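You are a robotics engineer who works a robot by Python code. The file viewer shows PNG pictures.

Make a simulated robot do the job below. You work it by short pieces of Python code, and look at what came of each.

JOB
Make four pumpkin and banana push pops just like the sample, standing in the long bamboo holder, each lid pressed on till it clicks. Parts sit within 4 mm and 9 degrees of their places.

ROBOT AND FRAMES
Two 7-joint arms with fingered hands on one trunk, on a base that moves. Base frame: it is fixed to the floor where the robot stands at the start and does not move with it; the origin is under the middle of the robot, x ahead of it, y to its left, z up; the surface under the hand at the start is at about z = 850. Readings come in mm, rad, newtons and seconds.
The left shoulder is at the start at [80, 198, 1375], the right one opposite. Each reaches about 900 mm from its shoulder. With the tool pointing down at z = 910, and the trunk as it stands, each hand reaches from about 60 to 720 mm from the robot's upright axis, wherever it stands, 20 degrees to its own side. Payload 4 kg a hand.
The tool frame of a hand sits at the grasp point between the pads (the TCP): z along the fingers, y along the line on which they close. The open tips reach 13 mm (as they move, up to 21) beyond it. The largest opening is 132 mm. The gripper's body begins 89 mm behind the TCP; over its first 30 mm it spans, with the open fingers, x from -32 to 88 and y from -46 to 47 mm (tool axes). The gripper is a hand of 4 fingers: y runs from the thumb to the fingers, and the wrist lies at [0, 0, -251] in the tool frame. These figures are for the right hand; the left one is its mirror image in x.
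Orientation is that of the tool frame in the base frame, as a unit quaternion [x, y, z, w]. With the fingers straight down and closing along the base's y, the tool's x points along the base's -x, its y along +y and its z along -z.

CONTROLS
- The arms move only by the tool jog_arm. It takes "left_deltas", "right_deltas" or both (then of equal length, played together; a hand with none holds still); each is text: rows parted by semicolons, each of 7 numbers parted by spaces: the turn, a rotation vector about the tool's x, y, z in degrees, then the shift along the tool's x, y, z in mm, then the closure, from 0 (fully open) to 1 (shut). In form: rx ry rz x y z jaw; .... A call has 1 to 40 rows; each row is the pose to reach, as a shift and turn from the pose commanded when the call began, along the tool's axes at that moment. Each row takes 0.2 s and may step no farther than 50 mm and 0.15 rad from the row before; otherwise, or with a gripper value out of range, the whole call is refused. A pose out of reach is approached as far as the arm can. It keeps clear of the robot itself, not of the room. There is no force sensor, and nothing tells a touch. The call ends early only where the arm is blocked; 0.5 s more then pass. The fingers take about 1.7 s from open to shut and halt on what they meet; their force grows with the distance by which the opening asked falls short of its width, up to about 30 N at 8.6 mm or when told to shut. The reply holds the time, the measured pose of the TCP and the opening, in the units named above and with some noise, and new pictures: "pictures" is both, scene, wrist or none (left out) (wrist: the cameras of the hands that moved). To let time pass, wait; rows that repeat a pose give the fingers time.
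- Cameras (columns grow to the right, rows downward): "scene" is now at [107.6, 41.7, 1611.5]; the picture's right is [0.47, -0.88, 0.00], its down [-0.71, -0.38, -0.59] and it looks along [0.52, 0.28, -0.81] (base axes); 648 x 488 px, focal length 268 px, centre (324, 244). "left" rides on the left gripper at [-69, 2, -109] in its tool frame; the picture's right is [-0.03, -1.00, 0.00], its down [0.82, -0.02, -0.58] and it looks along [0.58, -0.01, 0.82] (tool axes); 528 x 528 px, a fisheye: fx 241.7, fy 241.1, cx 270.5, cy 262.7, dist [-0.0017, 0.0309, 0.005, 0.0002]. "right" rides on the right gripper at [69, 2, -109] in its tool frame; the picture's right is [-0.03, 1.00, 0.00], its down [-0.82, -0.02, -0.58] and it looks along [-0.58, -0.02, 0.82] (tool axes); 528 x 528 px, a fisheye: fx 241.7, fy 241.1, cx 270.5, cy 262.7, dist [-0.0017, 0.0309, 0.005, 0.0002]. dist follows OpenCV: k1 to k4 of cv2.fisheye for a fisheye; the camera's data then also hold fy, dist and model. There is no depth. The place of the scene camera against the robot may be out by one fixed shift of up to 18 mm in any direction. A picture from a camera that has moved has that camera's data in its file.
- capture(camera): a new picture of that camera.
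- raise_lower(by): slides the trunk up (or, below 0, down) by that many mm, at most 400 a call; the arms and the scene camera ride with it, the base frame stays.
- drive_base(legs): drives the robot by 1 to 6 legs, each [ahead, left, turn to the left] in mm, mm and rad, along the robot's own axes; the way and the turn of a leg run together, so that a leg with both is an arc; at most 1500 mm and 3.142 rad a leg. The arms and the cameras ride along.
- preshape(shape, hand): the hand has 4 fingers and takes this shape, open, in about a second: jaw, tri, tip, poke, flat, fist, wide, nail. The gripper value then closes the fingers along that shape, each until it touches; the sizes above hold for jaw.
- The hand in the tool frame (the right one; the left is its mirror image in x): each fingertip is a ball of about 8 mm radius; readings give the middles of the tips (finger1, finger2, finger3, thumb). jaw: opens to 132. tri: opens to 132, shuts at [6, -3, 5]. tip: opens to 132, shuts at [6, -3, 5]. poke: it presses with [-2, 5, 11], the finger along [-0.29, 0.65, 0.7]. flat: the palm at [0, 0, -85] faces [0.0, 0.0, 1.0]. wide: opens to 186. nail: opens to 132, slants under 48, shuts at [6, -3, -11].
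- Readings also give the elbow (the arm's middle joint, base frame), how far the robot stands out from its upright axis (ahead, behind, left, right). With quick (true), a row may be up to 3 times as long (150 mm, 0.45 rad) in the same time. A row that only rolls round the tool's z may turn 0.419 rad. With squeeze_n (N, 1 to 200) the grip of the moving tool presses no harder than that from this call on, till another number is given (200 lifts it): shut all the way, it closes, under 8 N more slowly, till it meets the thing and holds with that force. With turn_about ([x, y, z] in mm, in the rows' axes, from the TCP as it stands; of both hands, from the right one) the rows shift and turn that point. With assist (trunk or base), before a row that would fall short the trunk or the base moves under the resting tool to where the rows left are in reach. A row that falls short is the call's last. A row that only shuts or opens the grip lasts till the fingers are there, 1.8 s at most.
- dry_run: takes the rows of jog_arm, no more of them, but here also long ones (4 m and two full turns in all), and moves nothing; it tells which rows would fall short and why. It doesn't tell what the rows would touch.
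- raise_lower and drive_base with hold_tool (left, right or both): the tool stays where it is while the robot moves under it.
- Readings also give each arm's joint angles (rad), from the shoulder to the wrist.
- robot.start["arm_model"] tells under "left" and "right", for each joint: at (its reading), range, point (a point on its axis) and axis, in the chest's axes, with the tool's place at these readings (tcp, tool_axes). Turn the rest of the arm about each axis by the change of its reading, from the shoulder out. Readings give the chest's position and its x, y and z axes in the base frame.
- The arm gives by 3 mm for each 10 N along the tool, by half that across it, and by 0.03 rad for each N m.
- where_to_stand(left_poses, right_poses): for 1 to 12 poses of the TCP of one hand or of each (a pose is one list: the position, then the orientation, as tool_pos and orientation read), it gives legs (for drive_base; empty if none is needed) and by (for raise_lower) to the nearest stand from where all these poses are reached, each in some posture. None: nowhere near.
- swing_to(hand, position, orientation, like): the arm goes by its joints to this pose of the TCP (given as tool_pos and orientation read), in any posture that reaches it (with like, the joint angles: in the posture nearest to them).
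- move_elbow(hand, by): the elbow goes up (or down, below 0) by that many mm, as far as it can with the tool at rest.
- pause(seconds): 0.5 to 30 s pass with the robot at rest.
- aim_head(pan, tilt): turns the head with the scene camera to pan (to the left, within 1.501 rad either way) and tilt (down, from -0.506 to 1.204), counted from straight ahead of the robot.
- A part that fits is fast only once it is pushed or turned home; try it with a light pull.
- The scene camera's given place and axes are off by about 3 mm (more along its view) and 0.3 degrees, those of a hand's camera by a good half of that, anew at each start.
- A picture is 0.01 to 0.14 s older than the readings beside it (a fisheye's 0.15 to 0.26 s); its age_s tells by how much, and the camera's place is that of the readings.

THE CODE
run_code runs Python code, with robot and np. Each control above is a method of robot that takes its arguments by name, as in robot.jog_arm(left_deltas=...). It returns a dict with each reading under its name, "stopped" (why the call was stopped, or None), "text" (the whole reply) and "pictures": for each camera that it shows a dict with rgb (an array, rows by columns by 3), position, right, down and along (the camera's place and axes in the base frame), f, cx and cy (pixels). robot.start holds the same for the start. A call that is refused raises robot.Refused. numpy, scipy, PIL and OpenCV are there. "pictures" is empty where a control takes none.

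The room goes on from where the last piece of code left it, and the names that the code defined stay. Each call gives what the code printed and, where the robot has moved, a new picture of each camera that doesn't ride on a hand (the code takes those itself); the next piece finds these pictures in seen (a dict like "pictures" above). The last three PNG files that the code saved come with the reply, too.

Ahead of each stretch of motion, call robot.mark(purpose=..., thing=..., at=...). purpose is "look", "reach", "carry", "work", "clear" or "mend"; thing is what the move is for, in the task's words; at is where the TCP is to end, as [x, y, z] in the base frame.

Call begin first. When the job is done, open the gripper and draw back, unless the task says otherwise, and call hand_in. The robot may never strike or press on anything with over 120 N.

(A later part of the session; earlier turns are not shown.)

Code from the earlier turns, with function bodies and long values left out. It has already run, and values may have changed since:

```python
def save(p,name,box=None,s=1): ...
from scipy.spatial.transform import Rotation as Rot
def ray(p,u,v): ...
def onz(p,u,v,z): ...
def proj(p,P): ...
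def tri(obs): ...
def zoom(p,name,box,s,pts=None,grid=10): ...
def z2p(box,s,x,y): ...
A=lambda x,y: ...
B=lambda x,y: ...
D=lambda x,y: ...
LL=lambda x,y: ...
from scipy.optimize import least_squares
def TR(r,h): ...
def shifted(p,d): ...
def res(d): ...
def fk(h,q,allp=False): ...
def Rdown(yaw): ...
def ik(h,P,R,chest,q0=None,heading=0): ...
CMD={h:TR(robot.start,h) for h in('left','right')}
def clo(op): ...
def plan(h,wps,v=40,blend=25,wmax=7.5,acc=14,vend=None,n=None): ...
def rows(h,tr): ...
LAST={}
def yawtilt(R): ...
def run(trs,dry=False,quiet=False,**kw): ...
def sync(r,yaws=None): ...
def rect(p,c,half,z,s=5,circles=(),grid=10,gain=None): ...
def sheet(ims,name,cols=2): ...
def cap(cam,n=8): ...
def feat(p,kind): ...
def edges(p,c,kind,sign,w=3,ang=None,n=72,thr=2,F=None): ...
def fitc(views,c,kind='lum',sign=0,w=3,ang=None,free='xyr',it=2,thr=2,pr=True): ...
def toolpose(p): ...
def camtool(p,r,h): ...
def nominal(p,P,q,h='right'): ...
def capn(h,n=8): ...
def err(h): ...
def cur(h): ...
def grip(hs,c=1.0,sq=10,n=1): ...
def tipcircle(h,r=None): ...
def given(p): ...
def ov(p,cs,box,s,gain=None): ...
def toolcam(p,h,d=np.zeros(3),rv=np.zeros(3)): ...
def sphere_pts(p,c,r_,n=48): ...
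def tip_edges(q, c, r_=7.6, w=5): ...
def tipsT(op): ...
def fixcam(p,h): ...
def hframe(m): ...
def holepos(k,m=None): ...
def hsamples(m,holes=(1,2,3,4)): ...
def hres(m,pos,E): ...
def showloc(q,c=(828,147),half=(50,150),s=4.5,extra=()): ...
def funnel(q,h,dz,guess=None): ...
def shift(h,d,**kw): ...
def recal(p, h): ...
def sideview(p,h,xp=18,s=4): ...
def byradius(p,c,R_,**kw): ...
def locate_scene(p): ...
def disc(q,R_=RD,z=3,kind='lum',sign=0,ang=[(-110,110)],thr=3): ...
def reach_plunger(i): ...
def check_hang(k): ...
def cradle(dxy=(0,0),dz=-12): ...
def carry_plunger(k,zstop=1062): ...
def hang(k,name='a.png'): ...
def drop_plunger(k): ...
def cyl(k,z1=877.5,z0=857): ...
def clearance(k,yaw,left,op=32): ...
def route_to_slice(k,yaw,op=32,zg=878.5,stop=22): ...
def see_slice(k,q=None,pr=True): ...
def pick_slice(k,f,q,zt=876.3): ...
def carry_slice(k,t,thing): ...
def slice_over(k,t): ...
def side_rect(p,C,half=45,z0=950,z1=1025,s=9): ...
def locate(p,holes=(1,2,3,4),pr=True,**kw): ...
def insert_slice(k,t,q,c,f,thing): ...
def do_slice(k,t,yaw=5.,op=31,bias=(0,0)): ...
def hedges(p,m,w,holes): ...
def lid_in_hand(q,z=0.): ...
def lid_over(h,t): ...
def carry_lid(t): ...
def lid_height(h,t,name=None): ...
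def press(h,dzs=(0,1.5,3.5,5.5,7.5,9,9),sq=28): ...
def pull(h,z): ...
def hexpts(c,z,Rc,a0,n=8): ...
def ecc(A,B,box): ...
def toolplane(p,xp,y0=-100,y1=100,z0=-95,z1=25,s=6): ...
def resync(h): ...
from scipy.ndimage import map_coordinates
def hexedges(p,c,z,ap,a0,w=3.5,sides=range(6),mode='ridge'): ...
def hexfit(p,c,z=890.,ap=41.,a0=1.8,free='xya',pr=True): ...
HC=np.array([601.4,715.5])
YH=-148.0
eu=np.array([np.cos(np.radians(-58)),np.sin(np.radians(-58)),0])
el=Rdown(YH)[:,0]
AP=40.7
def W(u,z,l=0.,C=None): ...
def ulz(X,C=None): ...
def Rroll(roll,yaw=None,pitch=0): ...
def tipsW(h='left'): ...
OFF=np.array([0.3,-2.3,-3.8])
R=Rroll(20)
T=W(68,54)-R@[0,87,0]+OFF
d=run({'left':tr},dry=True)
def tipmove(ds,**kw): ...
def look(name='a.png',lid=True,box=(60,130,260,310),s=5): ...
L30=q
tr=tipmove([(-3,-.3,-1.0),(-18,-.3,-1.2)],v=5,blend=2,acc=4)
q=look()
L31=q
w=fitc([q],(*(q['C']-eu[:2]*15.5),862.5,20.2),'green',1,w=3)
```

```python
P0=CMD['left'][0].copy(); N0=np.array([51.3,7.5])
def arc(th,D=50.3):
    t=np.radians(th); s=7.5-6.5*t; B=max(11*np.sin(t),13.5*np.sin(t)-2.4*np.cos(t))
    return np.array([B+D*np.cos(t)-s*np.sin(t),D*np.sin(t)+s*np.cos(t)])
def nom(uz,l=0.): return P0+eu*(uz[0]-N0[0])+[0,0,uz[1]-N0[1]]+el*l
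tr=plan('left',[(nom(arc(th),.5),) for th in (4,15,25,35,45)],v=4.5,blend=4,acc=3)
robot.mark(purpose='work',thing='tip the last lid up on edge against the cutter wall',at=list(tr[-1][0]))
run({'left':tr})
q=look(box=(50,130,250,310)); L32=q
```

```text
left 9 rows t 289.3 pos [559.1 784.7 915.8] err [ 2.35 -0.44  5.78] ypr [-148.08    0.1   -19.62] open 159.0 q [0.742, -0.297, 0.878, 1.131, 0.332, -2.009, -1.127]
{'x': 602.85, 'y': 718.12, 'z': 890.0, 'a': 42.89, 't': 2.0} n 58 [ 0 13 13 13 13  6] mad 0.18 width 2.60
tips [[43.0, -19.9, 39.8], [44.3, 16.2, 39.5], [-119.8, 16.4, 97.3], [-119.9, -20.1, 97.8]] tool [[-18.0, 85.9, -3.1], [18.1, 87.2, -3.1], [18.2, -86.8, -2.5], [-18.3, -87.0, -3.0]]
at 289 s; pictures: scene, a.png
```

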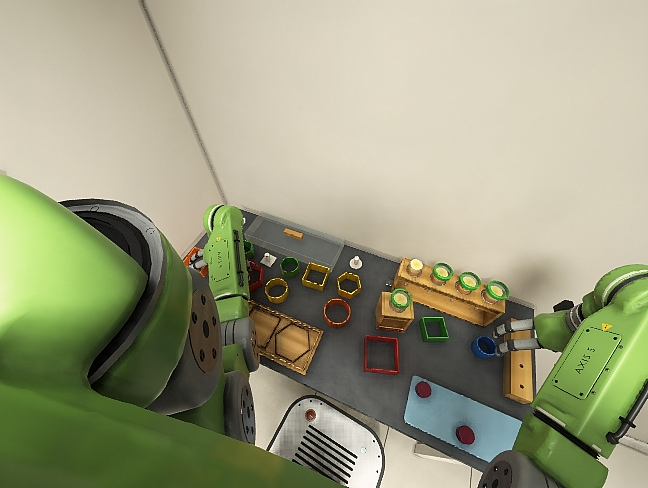

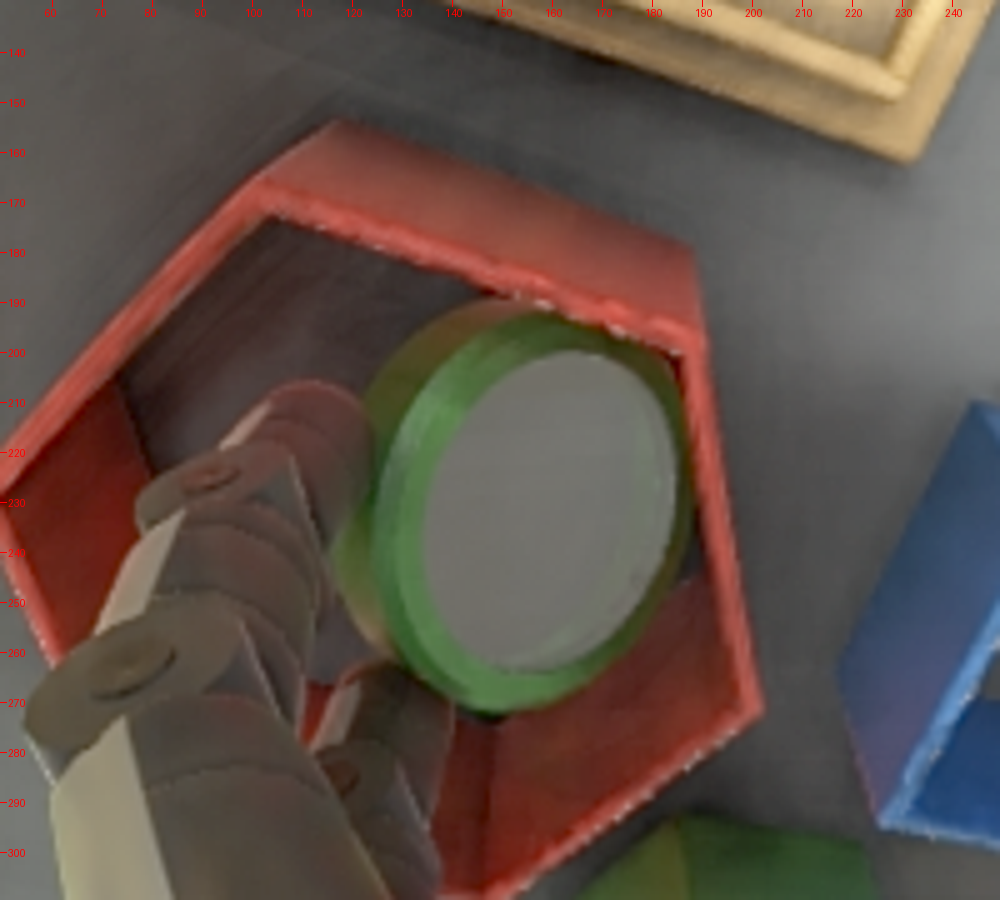

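```python
def hexloc(q):
    v=hexfit(q,HC,a0=2.,ap=41.8,free='xyz',pr=False)
    d=np.array([HC[0]-v['x'],HC[1]-v['y'],890.3-v['z']]); p=dict(q); p['position']=q['position']+d; p['tcp']=q['tcp']+d; p['d']=d; return p
def circ3(c,n,r,N=72):
    n=np.asarray(n,float); n=n/np.linalg.norm(n); a=np.cross(n,[0.3,0.9,0.2]); a/=np.linalg.norm(a); b=np.cross(n,a)
    t=np.linspace(0,2*np.pi,N,endpoint=False)[:,None]; return np.asarray(c)+r*(np.cos(t)*a+np.sin(t)*b)
def fit3(p,pix,c,n,r=20.2):
    D=np.array([ray(p,*u) for u in pix])
    n=np.asarray(n,float); a=np.cross(n,[0.3,0.9,0.2]); a/=np.linalg.norm(a); b=np.cross(n,a)
    def f(v):
        m=n+v[3]*a+v[4]*b; m/=np.linalg.norm(m); t=((v[:3]-p['position'])@m)/(D@m); Q=p['position']+D*t[:,None]
        return np.linalg.norm(Q-v[:3],axis=1)-r
    o=least_squares(f,[*c,0,0],loss='cauchy',f_scale=.3); m=n+o.x[3]*a+o.x[4]*b; return o.x[:3],m/np.linalg.norm(m),np.median(np.abs(o.fun))
def winedges(p,c,n,r=20.2,w=2.5):
    im=p['rgb'].astype(float); g=im[...,1]-.5*(im[...,0]+im[...,2]); out=[]
    ds=np.arange(-w,w+.01,.1); A=np.stack([circ3(c,n,r+d) for d in ds],1)
    for X in A:
        uv=proj(p,X); v=map_coordinates(g,[uv[:,1],uv[:,0]],order=1)
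        if v[-5:].mean()-v[:5].mean()<8: continue
        h=(v[-5:].mean()+v[:5].mean())/2; i=np.argmax(v>h); out.append(uv[i])
    return np.array(out)
def lidpose(p,c,n,pix=None):
    if pix is not None: c,n,m=fit3(p,pix,c,n)
    for it in range(3):
        E=winedges(p,c,n,w=2.5 if it==0 else 1.8); c,n,m=fit3(p,E,c,n)
    print('lid top centre ulz',ulz(c).round(1),'normal (u,l,z)',np.array([n@eu,n@el,n[2]]).round(2),'tilt %.1f'%np.degrees(np.arccos(n[2])),'n',len(E),'mad %.2f'%m)
    return c,n
def showlid(p,c,n,name,box,s=5,extra=()):
    qq=dict(p); qq['rgb']=(255*(p['rgb']/255.)**.6).astype(np.uint8)
    return zoom(qq,name,box,s,pts=list(circ3(c,n,20.2,40))+list(circ3(c-13*n,n,25.2,40))+list(extra))
p=hexloc(L32); print(p['d'],'tips',ulz(tipsW()+p['d']).round(1).tolist())
pix=np.array([(50+u/5-.5,130+v/5-.5) for u,v in [(575,350),(675,470),(640,600),(520,672),(440,620),(423,530),(470,405)]])
c,n=lidpose(p,W(18,28),-.7*eu+[0,0,.7],pix)
showlid(p,c,n,'a.png',(50,130,250,310))
p=hexloc(L31); print(p['d']); lidpose(p,W(26,13),np.array([0,0,1.]))
p=hexloc(L30); print(p['d']); lidpose(p,W(37,13),np.array([0,0,1.]))
```

```text
[ 0.62 -2.64 -3.  ] tips [[44.1, -18.1, 36.8], [45.4, 18.0, 36.5], [-118.7, 18.2, 94.3], [-118.8, -18.3, 94.8]]
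lid top centre ulz [18.2 -0.9 28. ] normal (u,l,z) [-0.66  0.01  0.75] tilt 41.5 n 46 mad 0.02
[ 1.96 -1.63  0.12]
lid top centre ulz [25.8 -1.6 13.9] normal (u,l,z) [-0.  0.  1.] tilt 0.2 n 49 mad 0.08
[ 0.43 -0.7   1.15]
lid top centre ulz [37.   0.7 12.9] normal (u,l,z) [-0.01  0.    1.  ] tilt 0.4 n 72 mad 0.08
at 289 s; pictures: a.png
```

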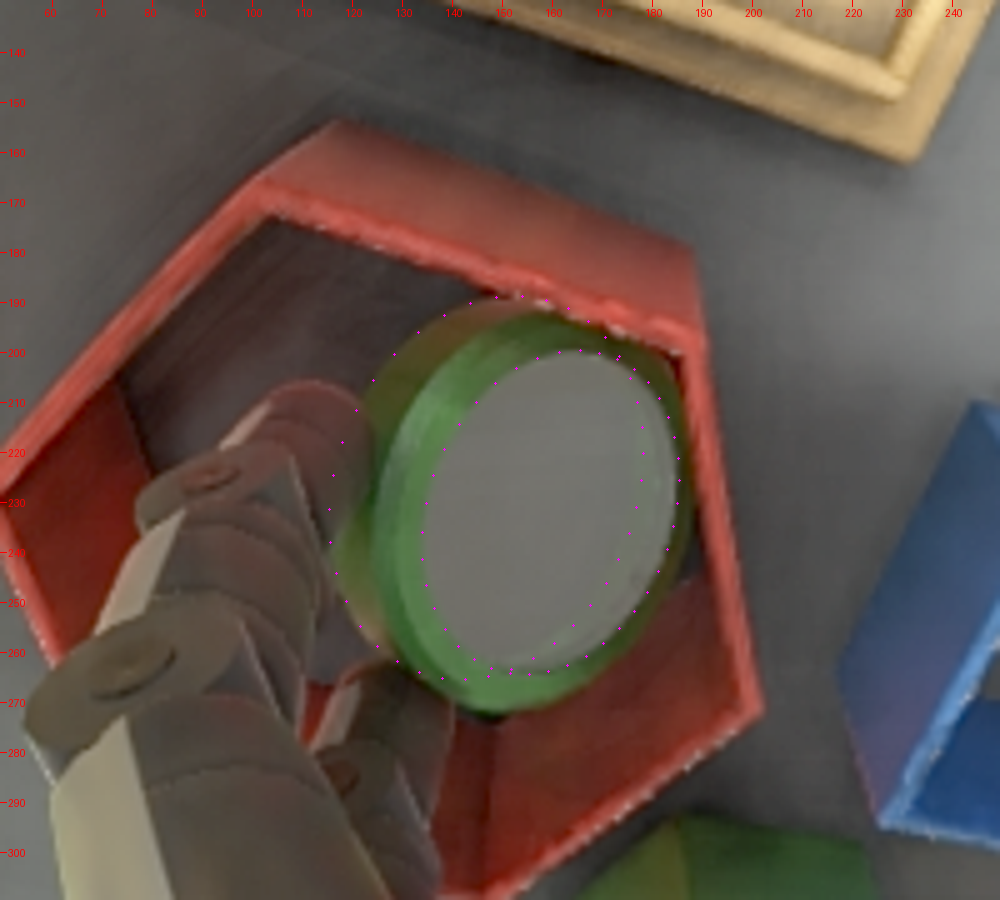

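```python
pts=[arc(55,49.8),arc(65,49.3),arc(75,48.8),arc(84,48.3),np.array([18.5,47.0])]
print(np.round(pts,1))
tr=plan('left',[(nom(u,.5),) for u in pts],v=4.5,blend=4,acc=3)
robot.mark(purpose='work',thing='tip the last lid up on edge against the cutter wall',at=list(tr[-1][0]))
run({'left':tr})
q=look(box=(50,130,250,310)); L33=q
p=hexloc(L33); print(p['d'],'tips',ulz(tipsW()+p['d']).round(1).tolist())
```

```text
[[37.2 41.5]
 [31.9 44.7]
 [26.  46.9]
 [20.2 47.8]
 [18.5 47. ]]
left 8 rows t 291.4 pos [545.6 804.7 928. ] err [ 1.16 -0.13  8.24] ypr [-148.24    0.2   -19.22] open 158.0 q [0.806, -0.279, 0.89, 1.131, 0.351, -2.021, -1.192]
{'x': 600.85, 'y': 716.98, 'z': 890.0, 'a': 42.42, 't': 2.0} n 57 [ 0  5 13 13 13 13] mad 0.10 width 2.60
tips [[18.9, -18.5, 51.2], [20.5, 17.5, 52.3], [-144.0, 18.1, 109.0], [-144.2, -18.4, 109.4]] tool [[-17.9, 86.2, -1.7], [18.1, 87.2, -3.1], [18.2, -86.8, -2.5], [-18.3, -87.0, -3.0]]
[ 1.88 -1.82 -1.72] tips [[19.9, -17.6, 49.4], [21.5, 18.4, 50.6], [-143.0, 19.0, 107.3], [-143.2, -17.5, 107.7]]
at 291 s; pictures: scene, a.png
```

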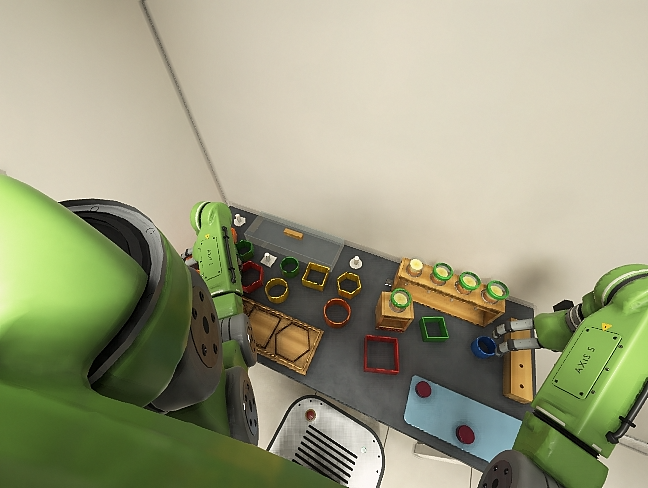

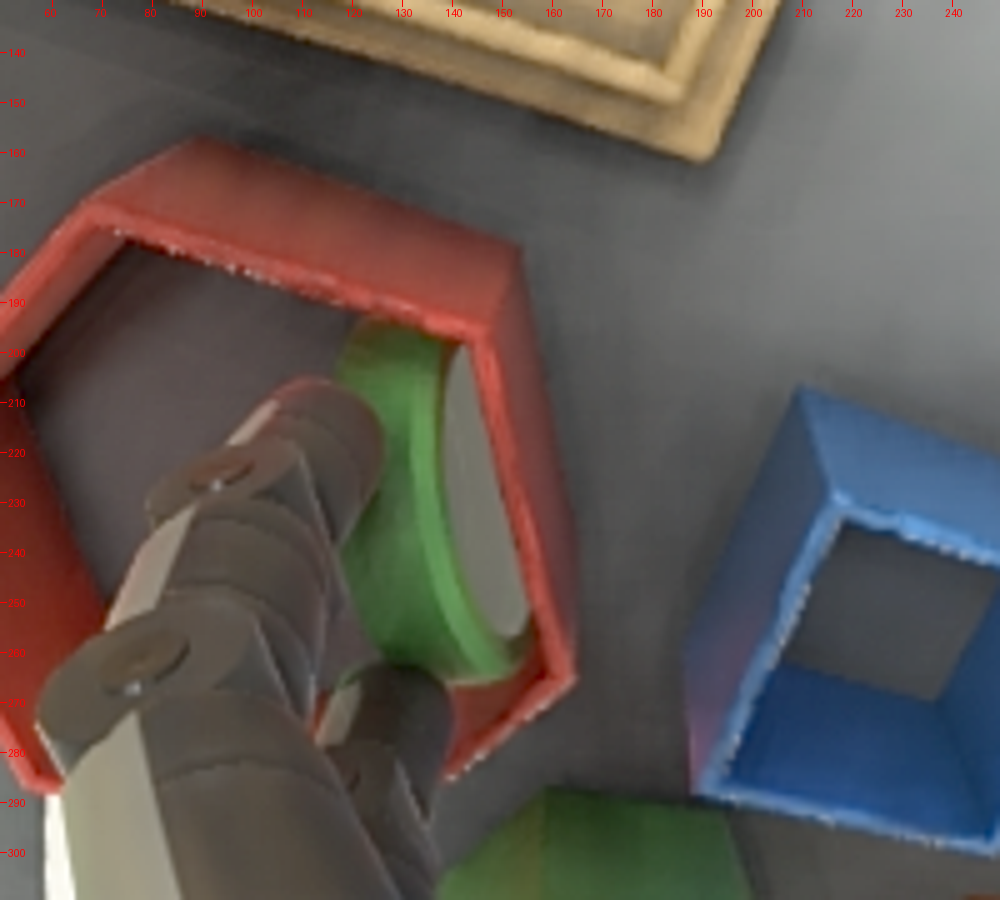

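```python
p=hexloc(L33)
ims=[]
for th,uc in [(75,6.5),(80,4.5),(85,3),(90,2)]:
    t=np.radians(th); n=-np.sin(t)*eu+[0,0,np.cos(t)]; c=W(uc,25.2*np.sin(t)+13*np.cos(t))
    ims.append(showlid(p,c,n,None,(95,175,185,285),7,extra=list(circ3(c-2.5*n,n,25.2,40))))
sheet(ims,'a.png')
t=np.radians(80); n=-np.sin(t)*eu+[0,0,np.cos(t)]
c,n=lidpose(p,W(4.5,27),n)
showlid(p,c,n,'b.png',(95,175,185,285),8)
```

```text
lid top centre ulz [ 5.1  1.7 23.7] normal (u,l,z) [-0.99 -0.03  0.15] tilt 81.3 n 31 mad 0.05
at 291 s; pictures: a.png, b.png
```

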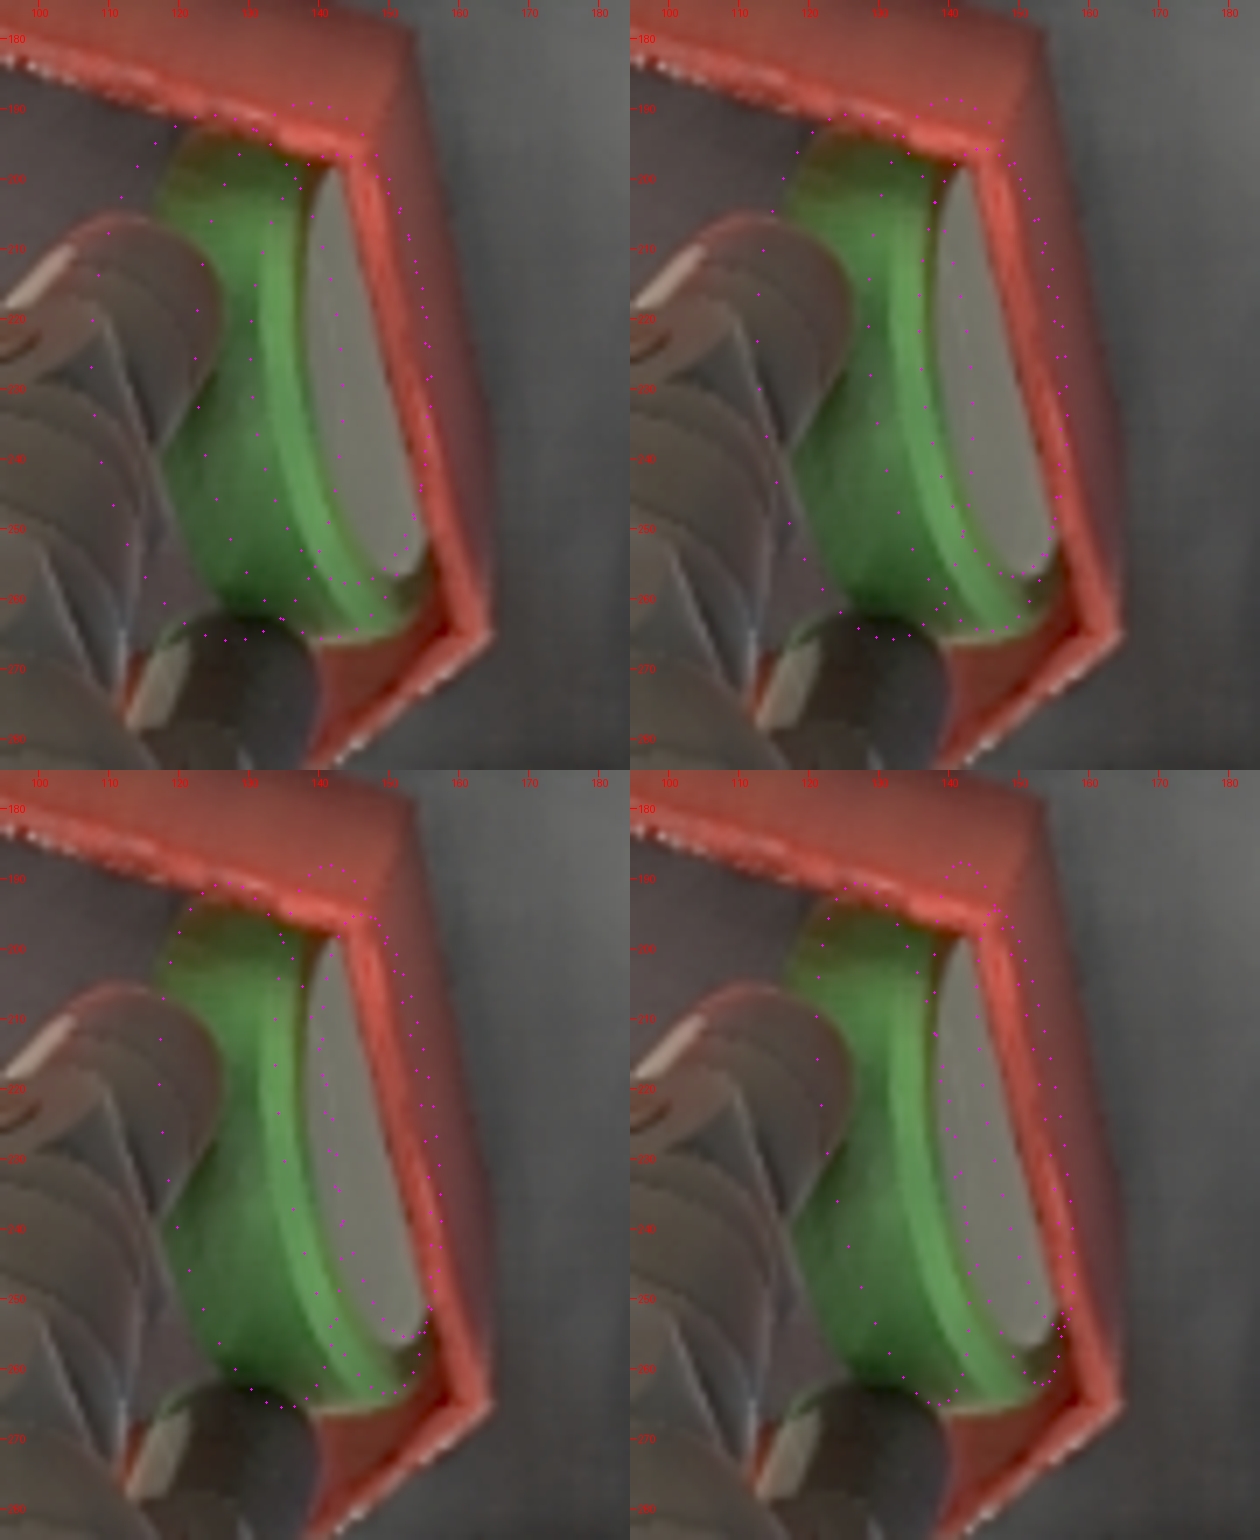

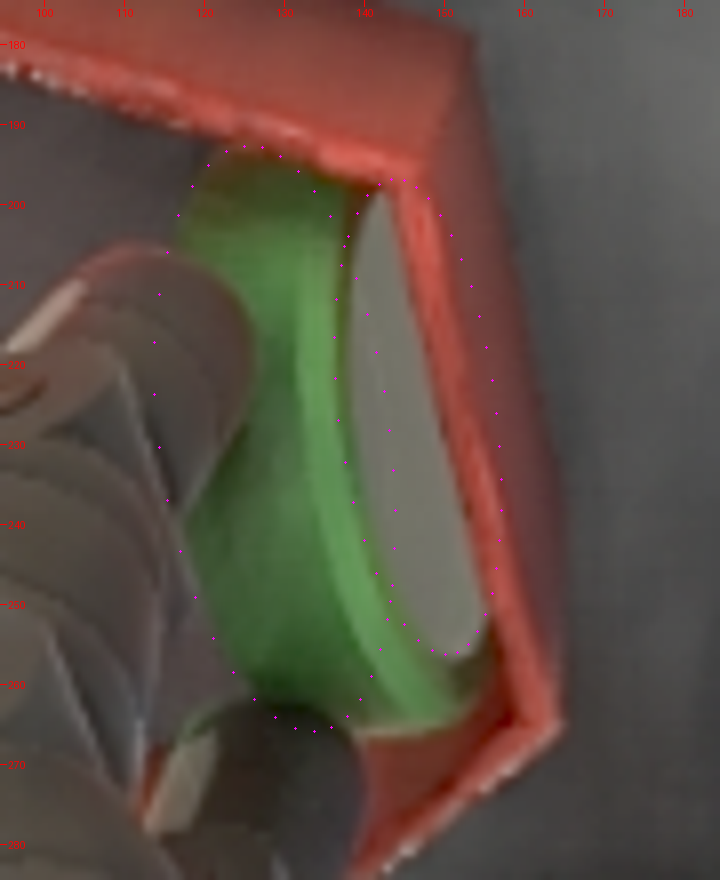

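```python
clw=lambda op: float(np.clip(1-op/186.,0,1))
def tipmodel(c):
    op=186*(1-c); y=op/2+7.7; z=5-max(op-132,0)*.32
    return np.array([[-18,y,z],[18,y,z],[18,-y,z],[-18,-y,z]])
OFF=np.array([-0.8,-0.3,-4.0])   # cmd - true near the hexagon
def pinchpose(uc,l,zc,roll=10,pitch=-32,px=18):
    R=Rroll(roll,pitch=pitch); return W(uc,zc,l)-R@[px,0,5]+OFF,R
P=CMD['left'][0]
T,R=pinchpose(5.5,3.0,72)
tr=plan('left',[(P-2.5*eu+[0,0,14],),(P+[0,0,26]+6*eu,Rroll(19,pitch=-3),clw(148)),(T,R,clw(37))],v=[6,12,16],blend=[5,8],acc=6)
d=run({'left':tr},dry=True)
for P_,R_,c_ in tr: print(ulz(P_-OFF+tipmodel(c_)@R_.T).round(0).tolist(),round(186*(1-c_)))
```

```text
14 rows every row is in reach
left fingertips at the last pose, as now bent (base frame): [[609.0, 657.0, 931.0], [634.0, 676.0, 913.0], [544.0, 821.0, 944.0], [519.0, 802.0, 962.0]]
[[17.0, -18.0, 50.0], [17.0, 18.0, 50.0], [-146.0, 18.0, 109.0], [-146.0, -18.0, 109.0]] 158
[[16.0, -18.0, 56.0], [16.0, 18.0, 56.0], [-147.0, 18.0, 115.0], [-147.0, -18.0, 115.0]] 158
[[16.0, -18.0, 61.0], [16.0, 18.0, 61.0], [-147.0, 18.0, 120.0], [-147.0, -18.0, 120.0]] 158
[[17.0, -18.0, 68.0], [17.0, 18.0, 67.0], [-142.0, 18.0, 123.0], [-142.0, -18.0, 124.0]] 153
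[[19.0, -19.0, 73.0], [19.0, 17.0, 71.0], [-133.0, 17.0, 122.0], [-132.0, -19.0, 124.0]] 144
[[20.0, -20.0, 73.0], [19.0, 15.0, 68.0], [-122.0, 16.0, 113.0], [-121.0, -20.0, 118.0]] 132
[[23.0, -22.0, 76.0], [21.0, 13.0, 69.0], [-106.0, 14.0, 106.0], [-104.0, -21.0, 113.0]] 117
[[26.0, -24.0, 79.0], [24.0, 11.0, 69.0], [-86.0, 12.0, 98.0], [-84.0, -23.0, 108.0]] 98
[[29.0, -25.0, 82.0], [26.0, 9.0, 69.0], [-66.0, 9.0, 91.0], [-63.0, -24.0, 104.0]] 79
[[31.0, -26.0, 84.0], [28.0, 7.0, 69.0], [-50.0, 7.0, 86.0], [-47.0, -25.0, 100.0]] 64
[[33.0, -27.0, 85.0], [29.0, 5.0, 68.0], [-37.0, 5.0, 81.0], [-34.0, -26.0, 98.0]] 52
[[34.0, -27.0, 86.0], [30.0, 4.0, 68.0], [-28.0, 4.0, 79.0], [-24.0, -27.0, 97.0]] 44
[[34.0, -27.0, 86.0], [31.0, 3.0, 68.0], [-22.0, 3.0, 77.0], [-19.0, -27.0, 96.0]] 39
[[35.0, -28.0, 86.0], [31.0, 3.0, 67.0], [-20.0, 3.0, 77.0], [-17.0, -28.0, 95.0]] 37
at 291 s; pictures: scene
```

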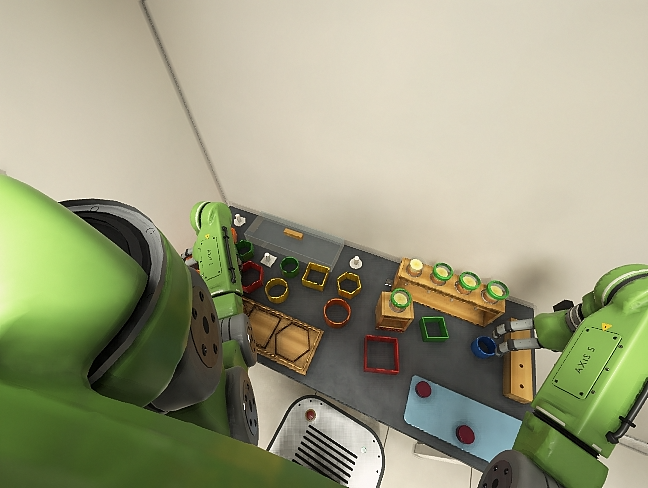

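```python
robot.mark(purpose='reach',thing='last lid, standing on edge',at=list(T))
run({'left':tr})
q=capn('left'); L34=q; save(q,'a.png',s=2)
p=hexloc(q); print(p['d'],'tips',ulz(tipsW()+p['d']).round(1).tolist(),LAST['left_fingertips'])
t=np.radians(88); n=-np.sin(t)*eu+[0,0,np.cos(t)]; c=W(3,25.6)
uv=proj(p,c[None])[0].astype(int); showlid(p,c,n,'b.png',(uv[0]-75,uv[1]-75,uv[0]+75,uv[1]+75),6)
```

```text
left 14 rows t 294.7 pos [574.4 739.5 935.3] err [-0.66  1.57  3.73] ypr [-141.8   -31.16  -11.91] open 38.2 q [0.693, 0.216, 0.906, 0.323, 0.819, -2.594, -0.632]
[ 1.46  0.09 -1.3 ] tips [[32.2, -26.5, 84.7], [28.7, 3.4, 66.3], [-20.8, 3.8, 74.9], [-20.5, -26.9, 94.0]] [[-17.7, 24.9, 4.8], [17.6, 24.7, 5.0], [18.0, -25.5, 5.1], [-18.0, -28.6, 5.2]]
at 295 s; pictures: scene, a.png, b.png
```

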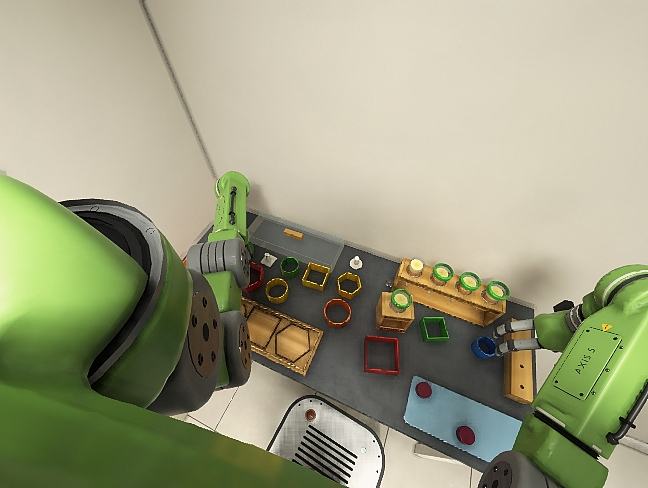

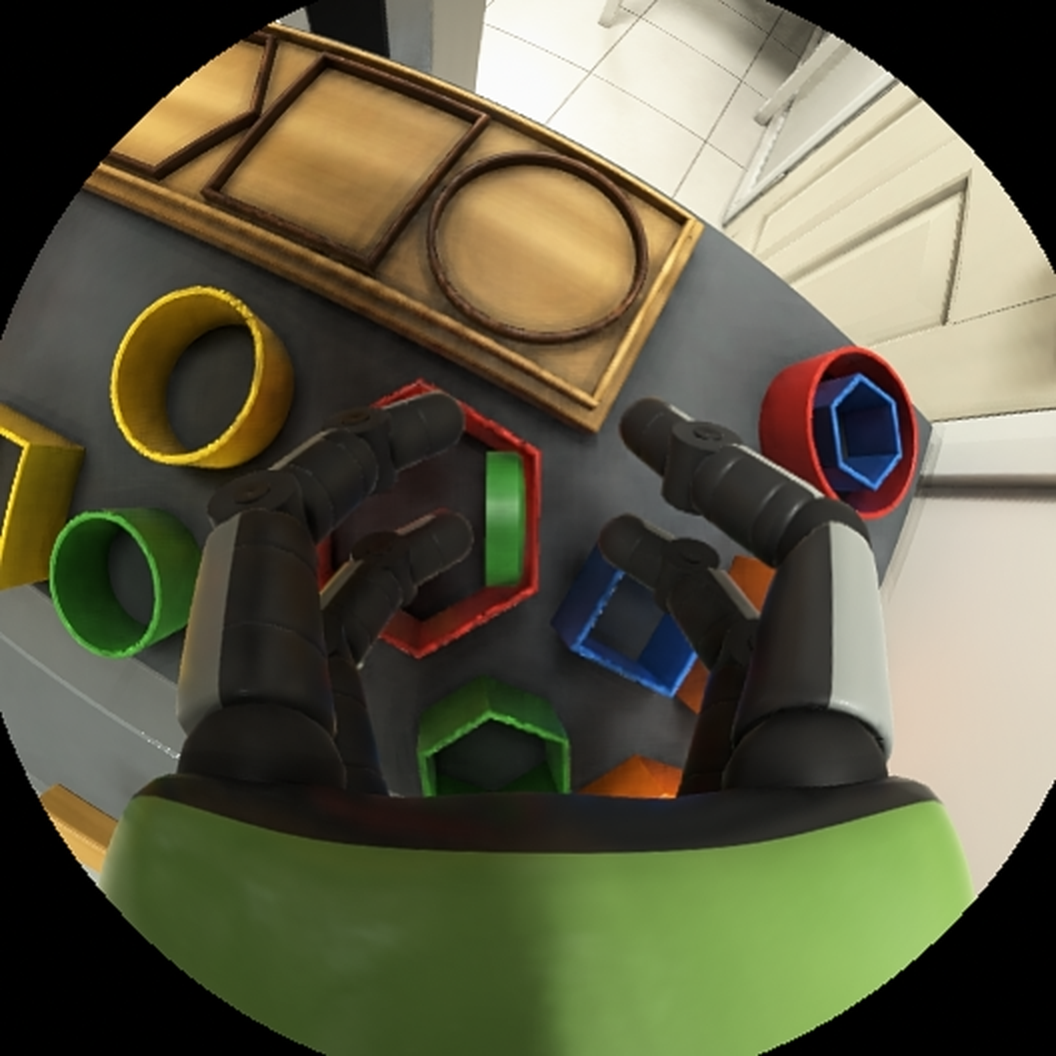

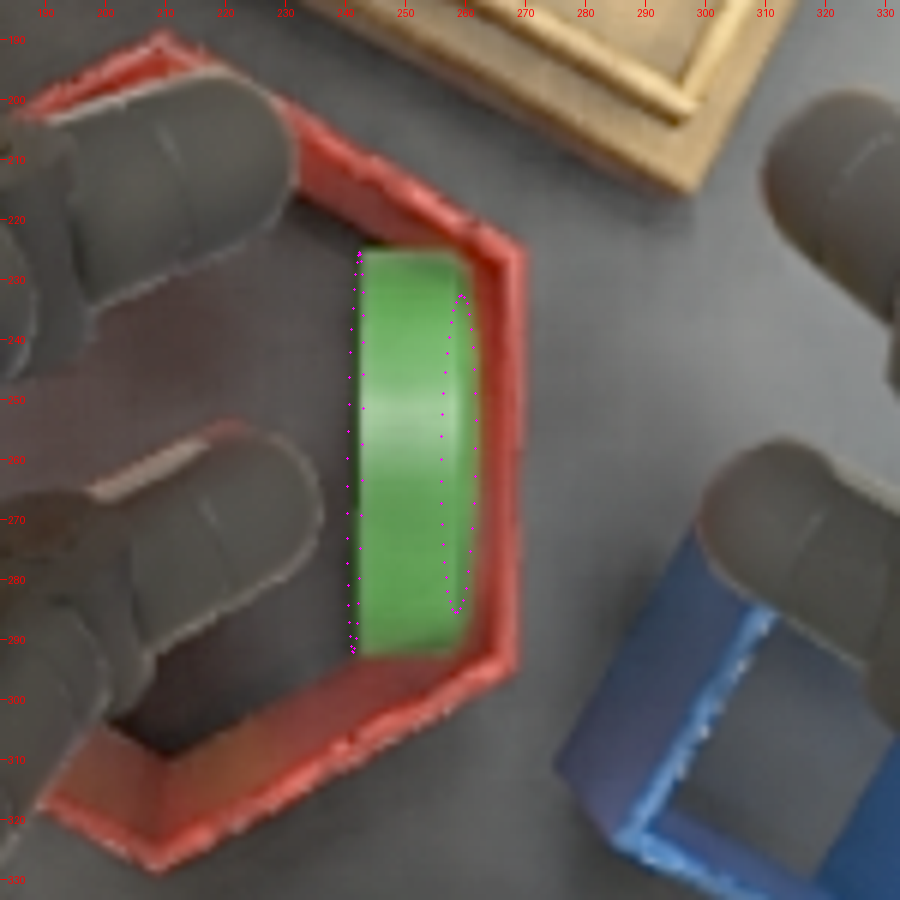

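```python
tr=tipmove([(-1.2,-.6,-10),(-1.2,-.6,-35.5)],v=8,blend=4,acc=6)
robot.mark(purpose='reach',thing='last lid, standing on edge',at=list(tr[-1][0]))
run({'left':tr})
q=capn('left'); L35=q
p=hexloc(q); print(p['d'],'tips',ulz(tipsW()+p['d']).round(1).tolist(),LAST['left_fingertips'])
n=-eu; c=W(2,25.3)
a=showlid(p,c,n,'a.png',(170,180,350,340),5.5)
```

```text
left 6 rows t 296.4 pos [574.2 739.6 900. ] err [0.28 0.97 3.93] ypr [-141.63  -31.35  -12.03] open 36.8 q [0.696, 0.284, 0.716, 0.38, 0.717, -2.459, -0.724]
[ 0.54 -0.29 -0.86] tips [[33.3, -27.8, 49.4], [29.2, 2.9, 30.8], [-21.6, 2.8, 39.5], [-19.9, -28.0, 59.5]] [[-17.8, 26.4, 5.2], [18.3, 25.7, 5.1], [18.5, -25.8, 5.5], [-18.2, -27.7, 4.8]]
at 296 s; pictures: scene, a.png
```

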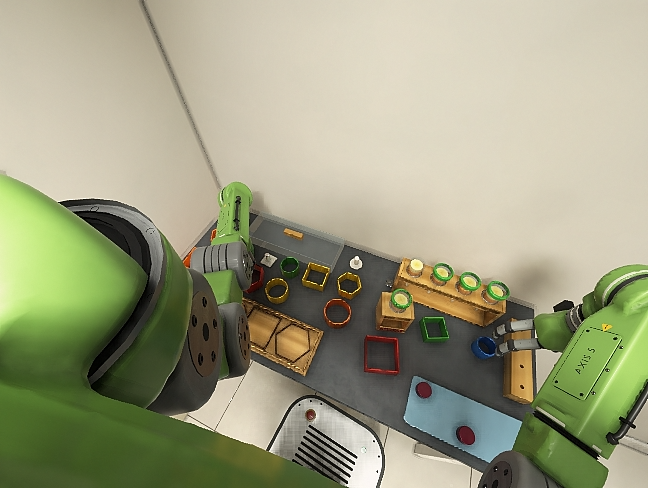

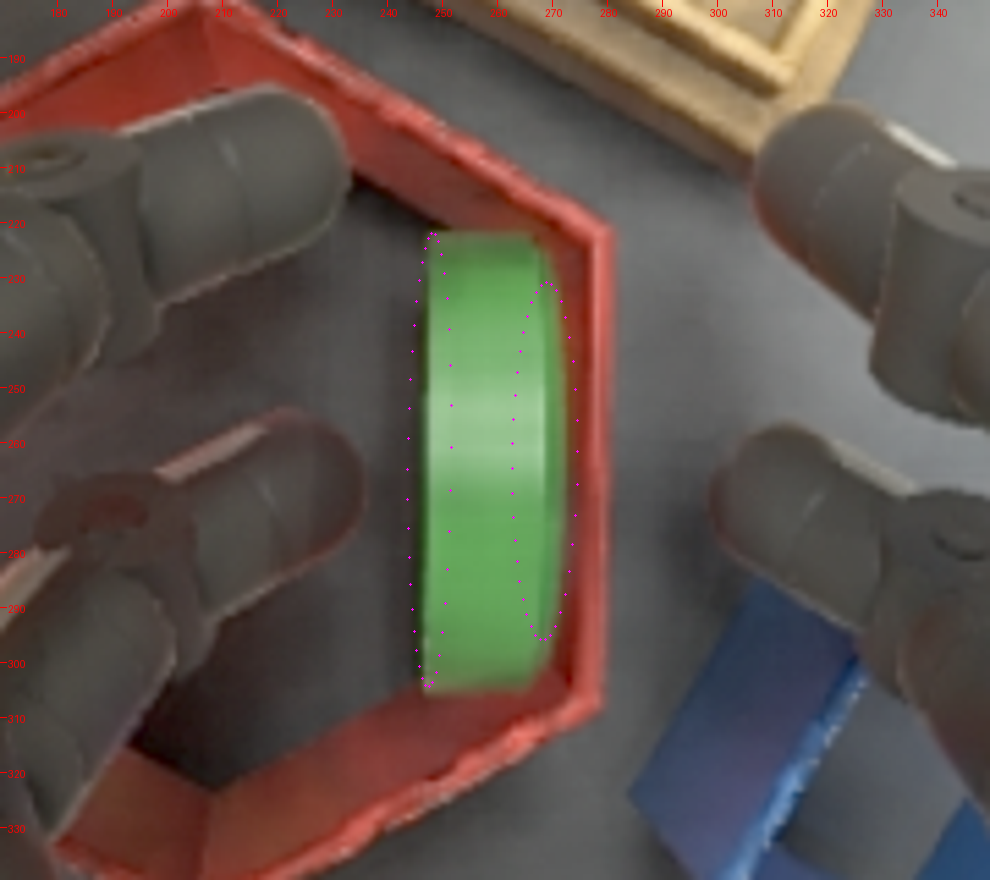

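```python
P,R=CMD['left']
run({'left':[(P,R,1.0)]},squeeze_n=5)
q=capn('left'); L36=q
p=hexloc(q); print(p['d'],'tips',ulz(tipsW()+p['d']).round(1).tolist(),LAST['left_fingertips'])
a=showlid(p,c,n,'a.png',(170,180,350,340),5.5)
```

```text
left 1 rows t 298.4 pos [573.8 739.9 900. ] err [-0.12  1.27  3.93] ypr [-141.63  -31.35  -12.03] open 1.6 q [0.696, 0.284, 0.716, 0.38, 0.717, -2.459, -0.723]
[-0.42 -0.19 -0.57] tips [[12.6, -27.9, 54.2], [10.4, 1.6, 34.2], [-8.3, 1.7, 38.1], [0.8, -28.4, 56.5]] [[-17.6, 6.3, 3.9], [18.1, 7.7, 5.3], [17.9, -11.4, 4.8], [-18.1, -5.7, 4.0]]
at 299 s; pictures: scene, a.png
```

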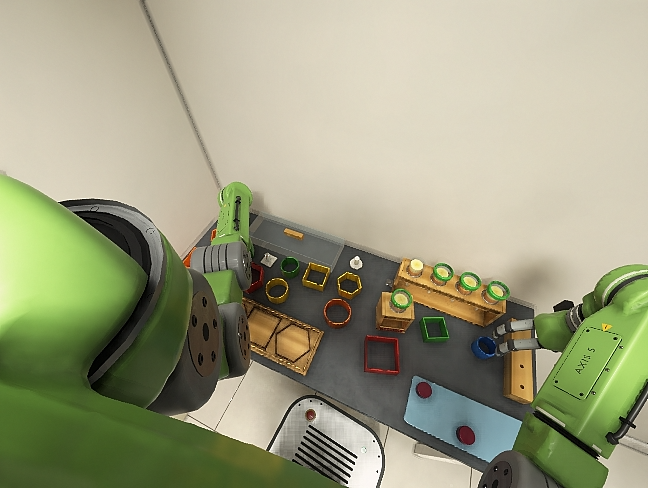

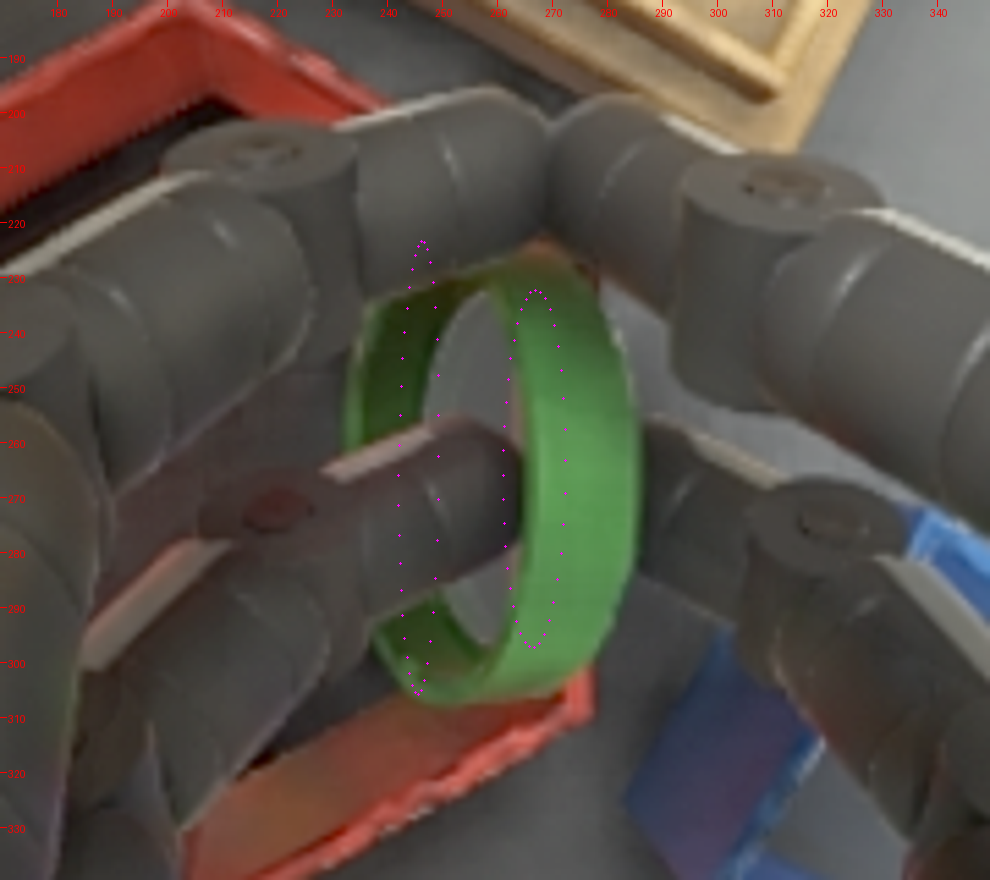

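```python
p=hexloc(L36); box=(170,180,350,340); s=5.5
px=lambda L:np.array([(box[0]+u/s-.5,box[1]+v/s-.5) for u,v in L])
# skirt's open end, outer edge (r 25.2)
pix=px([(345,420),(347,370),(357,325),(372,305),(378,640),(398,680),(420,700)])
pix2=px([(523,400),(516,350),(503,305),(523,560),(515,610),(497,660),(470,683)])
best=[]
for th in (100,110,120):
    t=np.radians(th); n0=-np.sin(t)*eu+[0,0,np.cos(t)]
    D1=np.array([ray(p,*u) for u in pix]); D2=np.array([ray(p,*u) for u in pix2])
    def f(v):
        m=n0+v[3]*el+v[4]*np.array([0,0,1.]); m/=np.linalg.norm(m); o=[]
        for D,r in((D1,25.2),(D2,22.6)):
            tt=((v[:3]-p['position'])@m)/(D@m); Q=p['position']+D*tt[:,None]; o+=list(np.linalg.norm(Q-v[:3],axis=1)-r)
        return o
    o=least_squares(f,[*W(16,29),0,0]); m=n0+o.x[3]*el+o.x[4]*np.array([0,0,1.]); m/=np.linalg.norm(m)
    print(ulz(o.x[:3]),np.array([m@eu,m@el,m[2]]),np.degrees(np.arccos(m[2])),np.round(o.fun,1))
c=o.x[:3]+13*m; n=m
showlid(p,c,n,'a.png',box,5.5,extra=list(circ3(c-2.5*n,n,25.2,40)))
tp=tipsW()+p['d']; print('top centre',ulz(c)); 
for k in (1,2): d=tp[k]-c; print('tip',k,'along n',d@n,'radial',np.linalg.norm(d-(d@n)*n))
```

```text
[14.71 -0.6  36.84] [-0.95 -0.01 -0.32] 108.58312114283737 [-0.3  0.8  0.7 -1.4 -0.3  0.2 -0.2 -0.5  0.2  0.7 -0.6 -0.   0.6  0.1]
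[14.71 -0.6  36.84] [-0.95 -0.01 -0.32] 108.58312640171398 [-0.3  0.8  0.7 -1.4 -0.3  0.2 -0.2 -0.5  0.2  0.7 -0.6 -0.   0.6  0.1]
[14.71 -0.6  36.84] [-0.95 -0.01 -0.32] 108.58312877510002 [-0.3  0.8  0.7 -1.4 -0.3  0.2 -0.2 -0.5  0.2  0.7 -0.6 -0.   0.6  0.1]
top centre [ 2.39 -0.78 32.69]
tip 1 along n -8.100636264247033 radial 2.5477686159237005
tip 2 along n 8.372633824853216 radial 8.962864560150384
at 299 s; pictures: a.png
```

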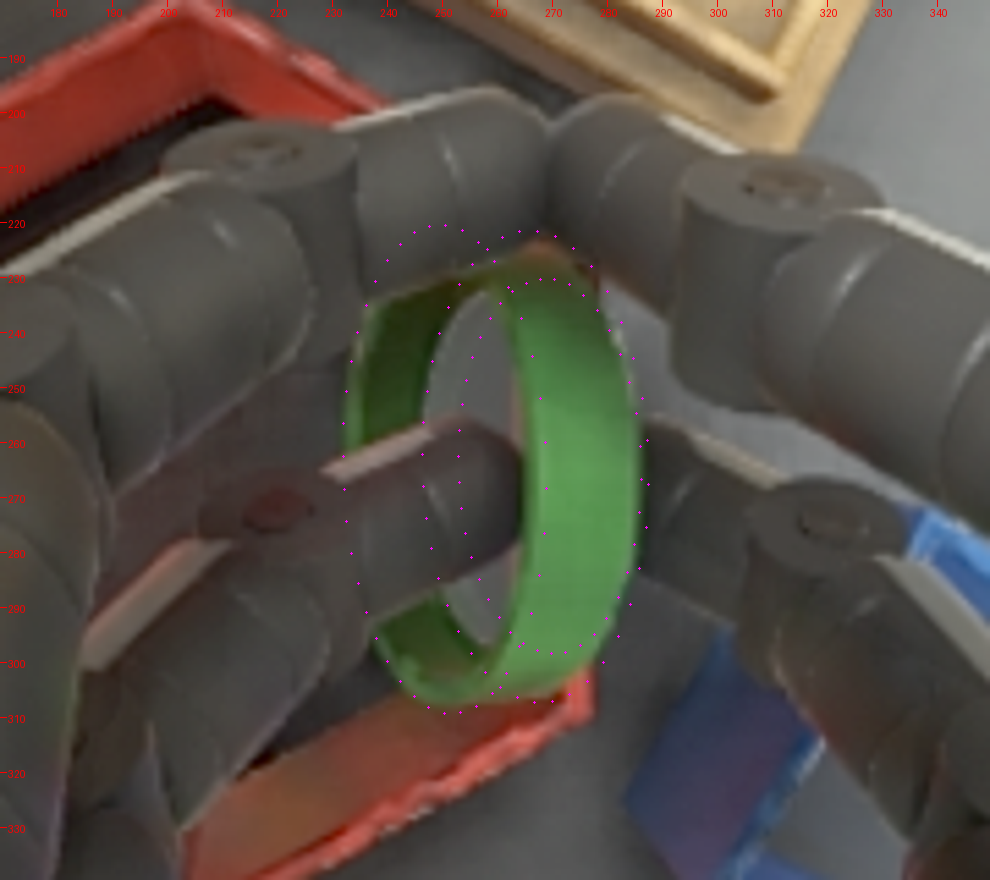

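```python
tr=tipmove([(0,0,6),(2,0,11),(9,0,20),(14,0,52)],v=[3,3.5,5,8],blend=3,acc=3)
robot.mark(purpose='carry',thing='last lid out of the red hexagon cutter',at=list(tr[-1][0]))
run({'left':tr})
q=capn('left'); L37=q
p=hexloc(q); print(p['d'],'tips',ulz(tipsW()+p['d']).round(1).tolist(),LAST['left_fingertips'])
a=showlid(p,c,n,'a.png',(170,180,350,340),5.5); save(q,'b.png',s=2)
```

```text
left 12 rows t 301.7 pos [581.5 727.6 952. ] err [0.17 0.85 3.93] ypr [-141.59  -31.16  -11.85] open 1.7 q [0.668, 0.178, 1.014, 0.272, 0.883, -2.658, -0.555]
[ 0.32 -0.3  -2.81] tips [[27.6, -27.4, 103.9], [25.5, 3.0, 84.4], [8.8, 2.6, 87.1], [15.8, -27.9, 106.2]] [[-17.6, 6.3, 3.9], [18.5, 7.7, 4.6], [18.4, -9.2, 5.0], [-18.1, -5.7, 4.0]]
at 302 s; pictures: scene, a.png, b.png
```

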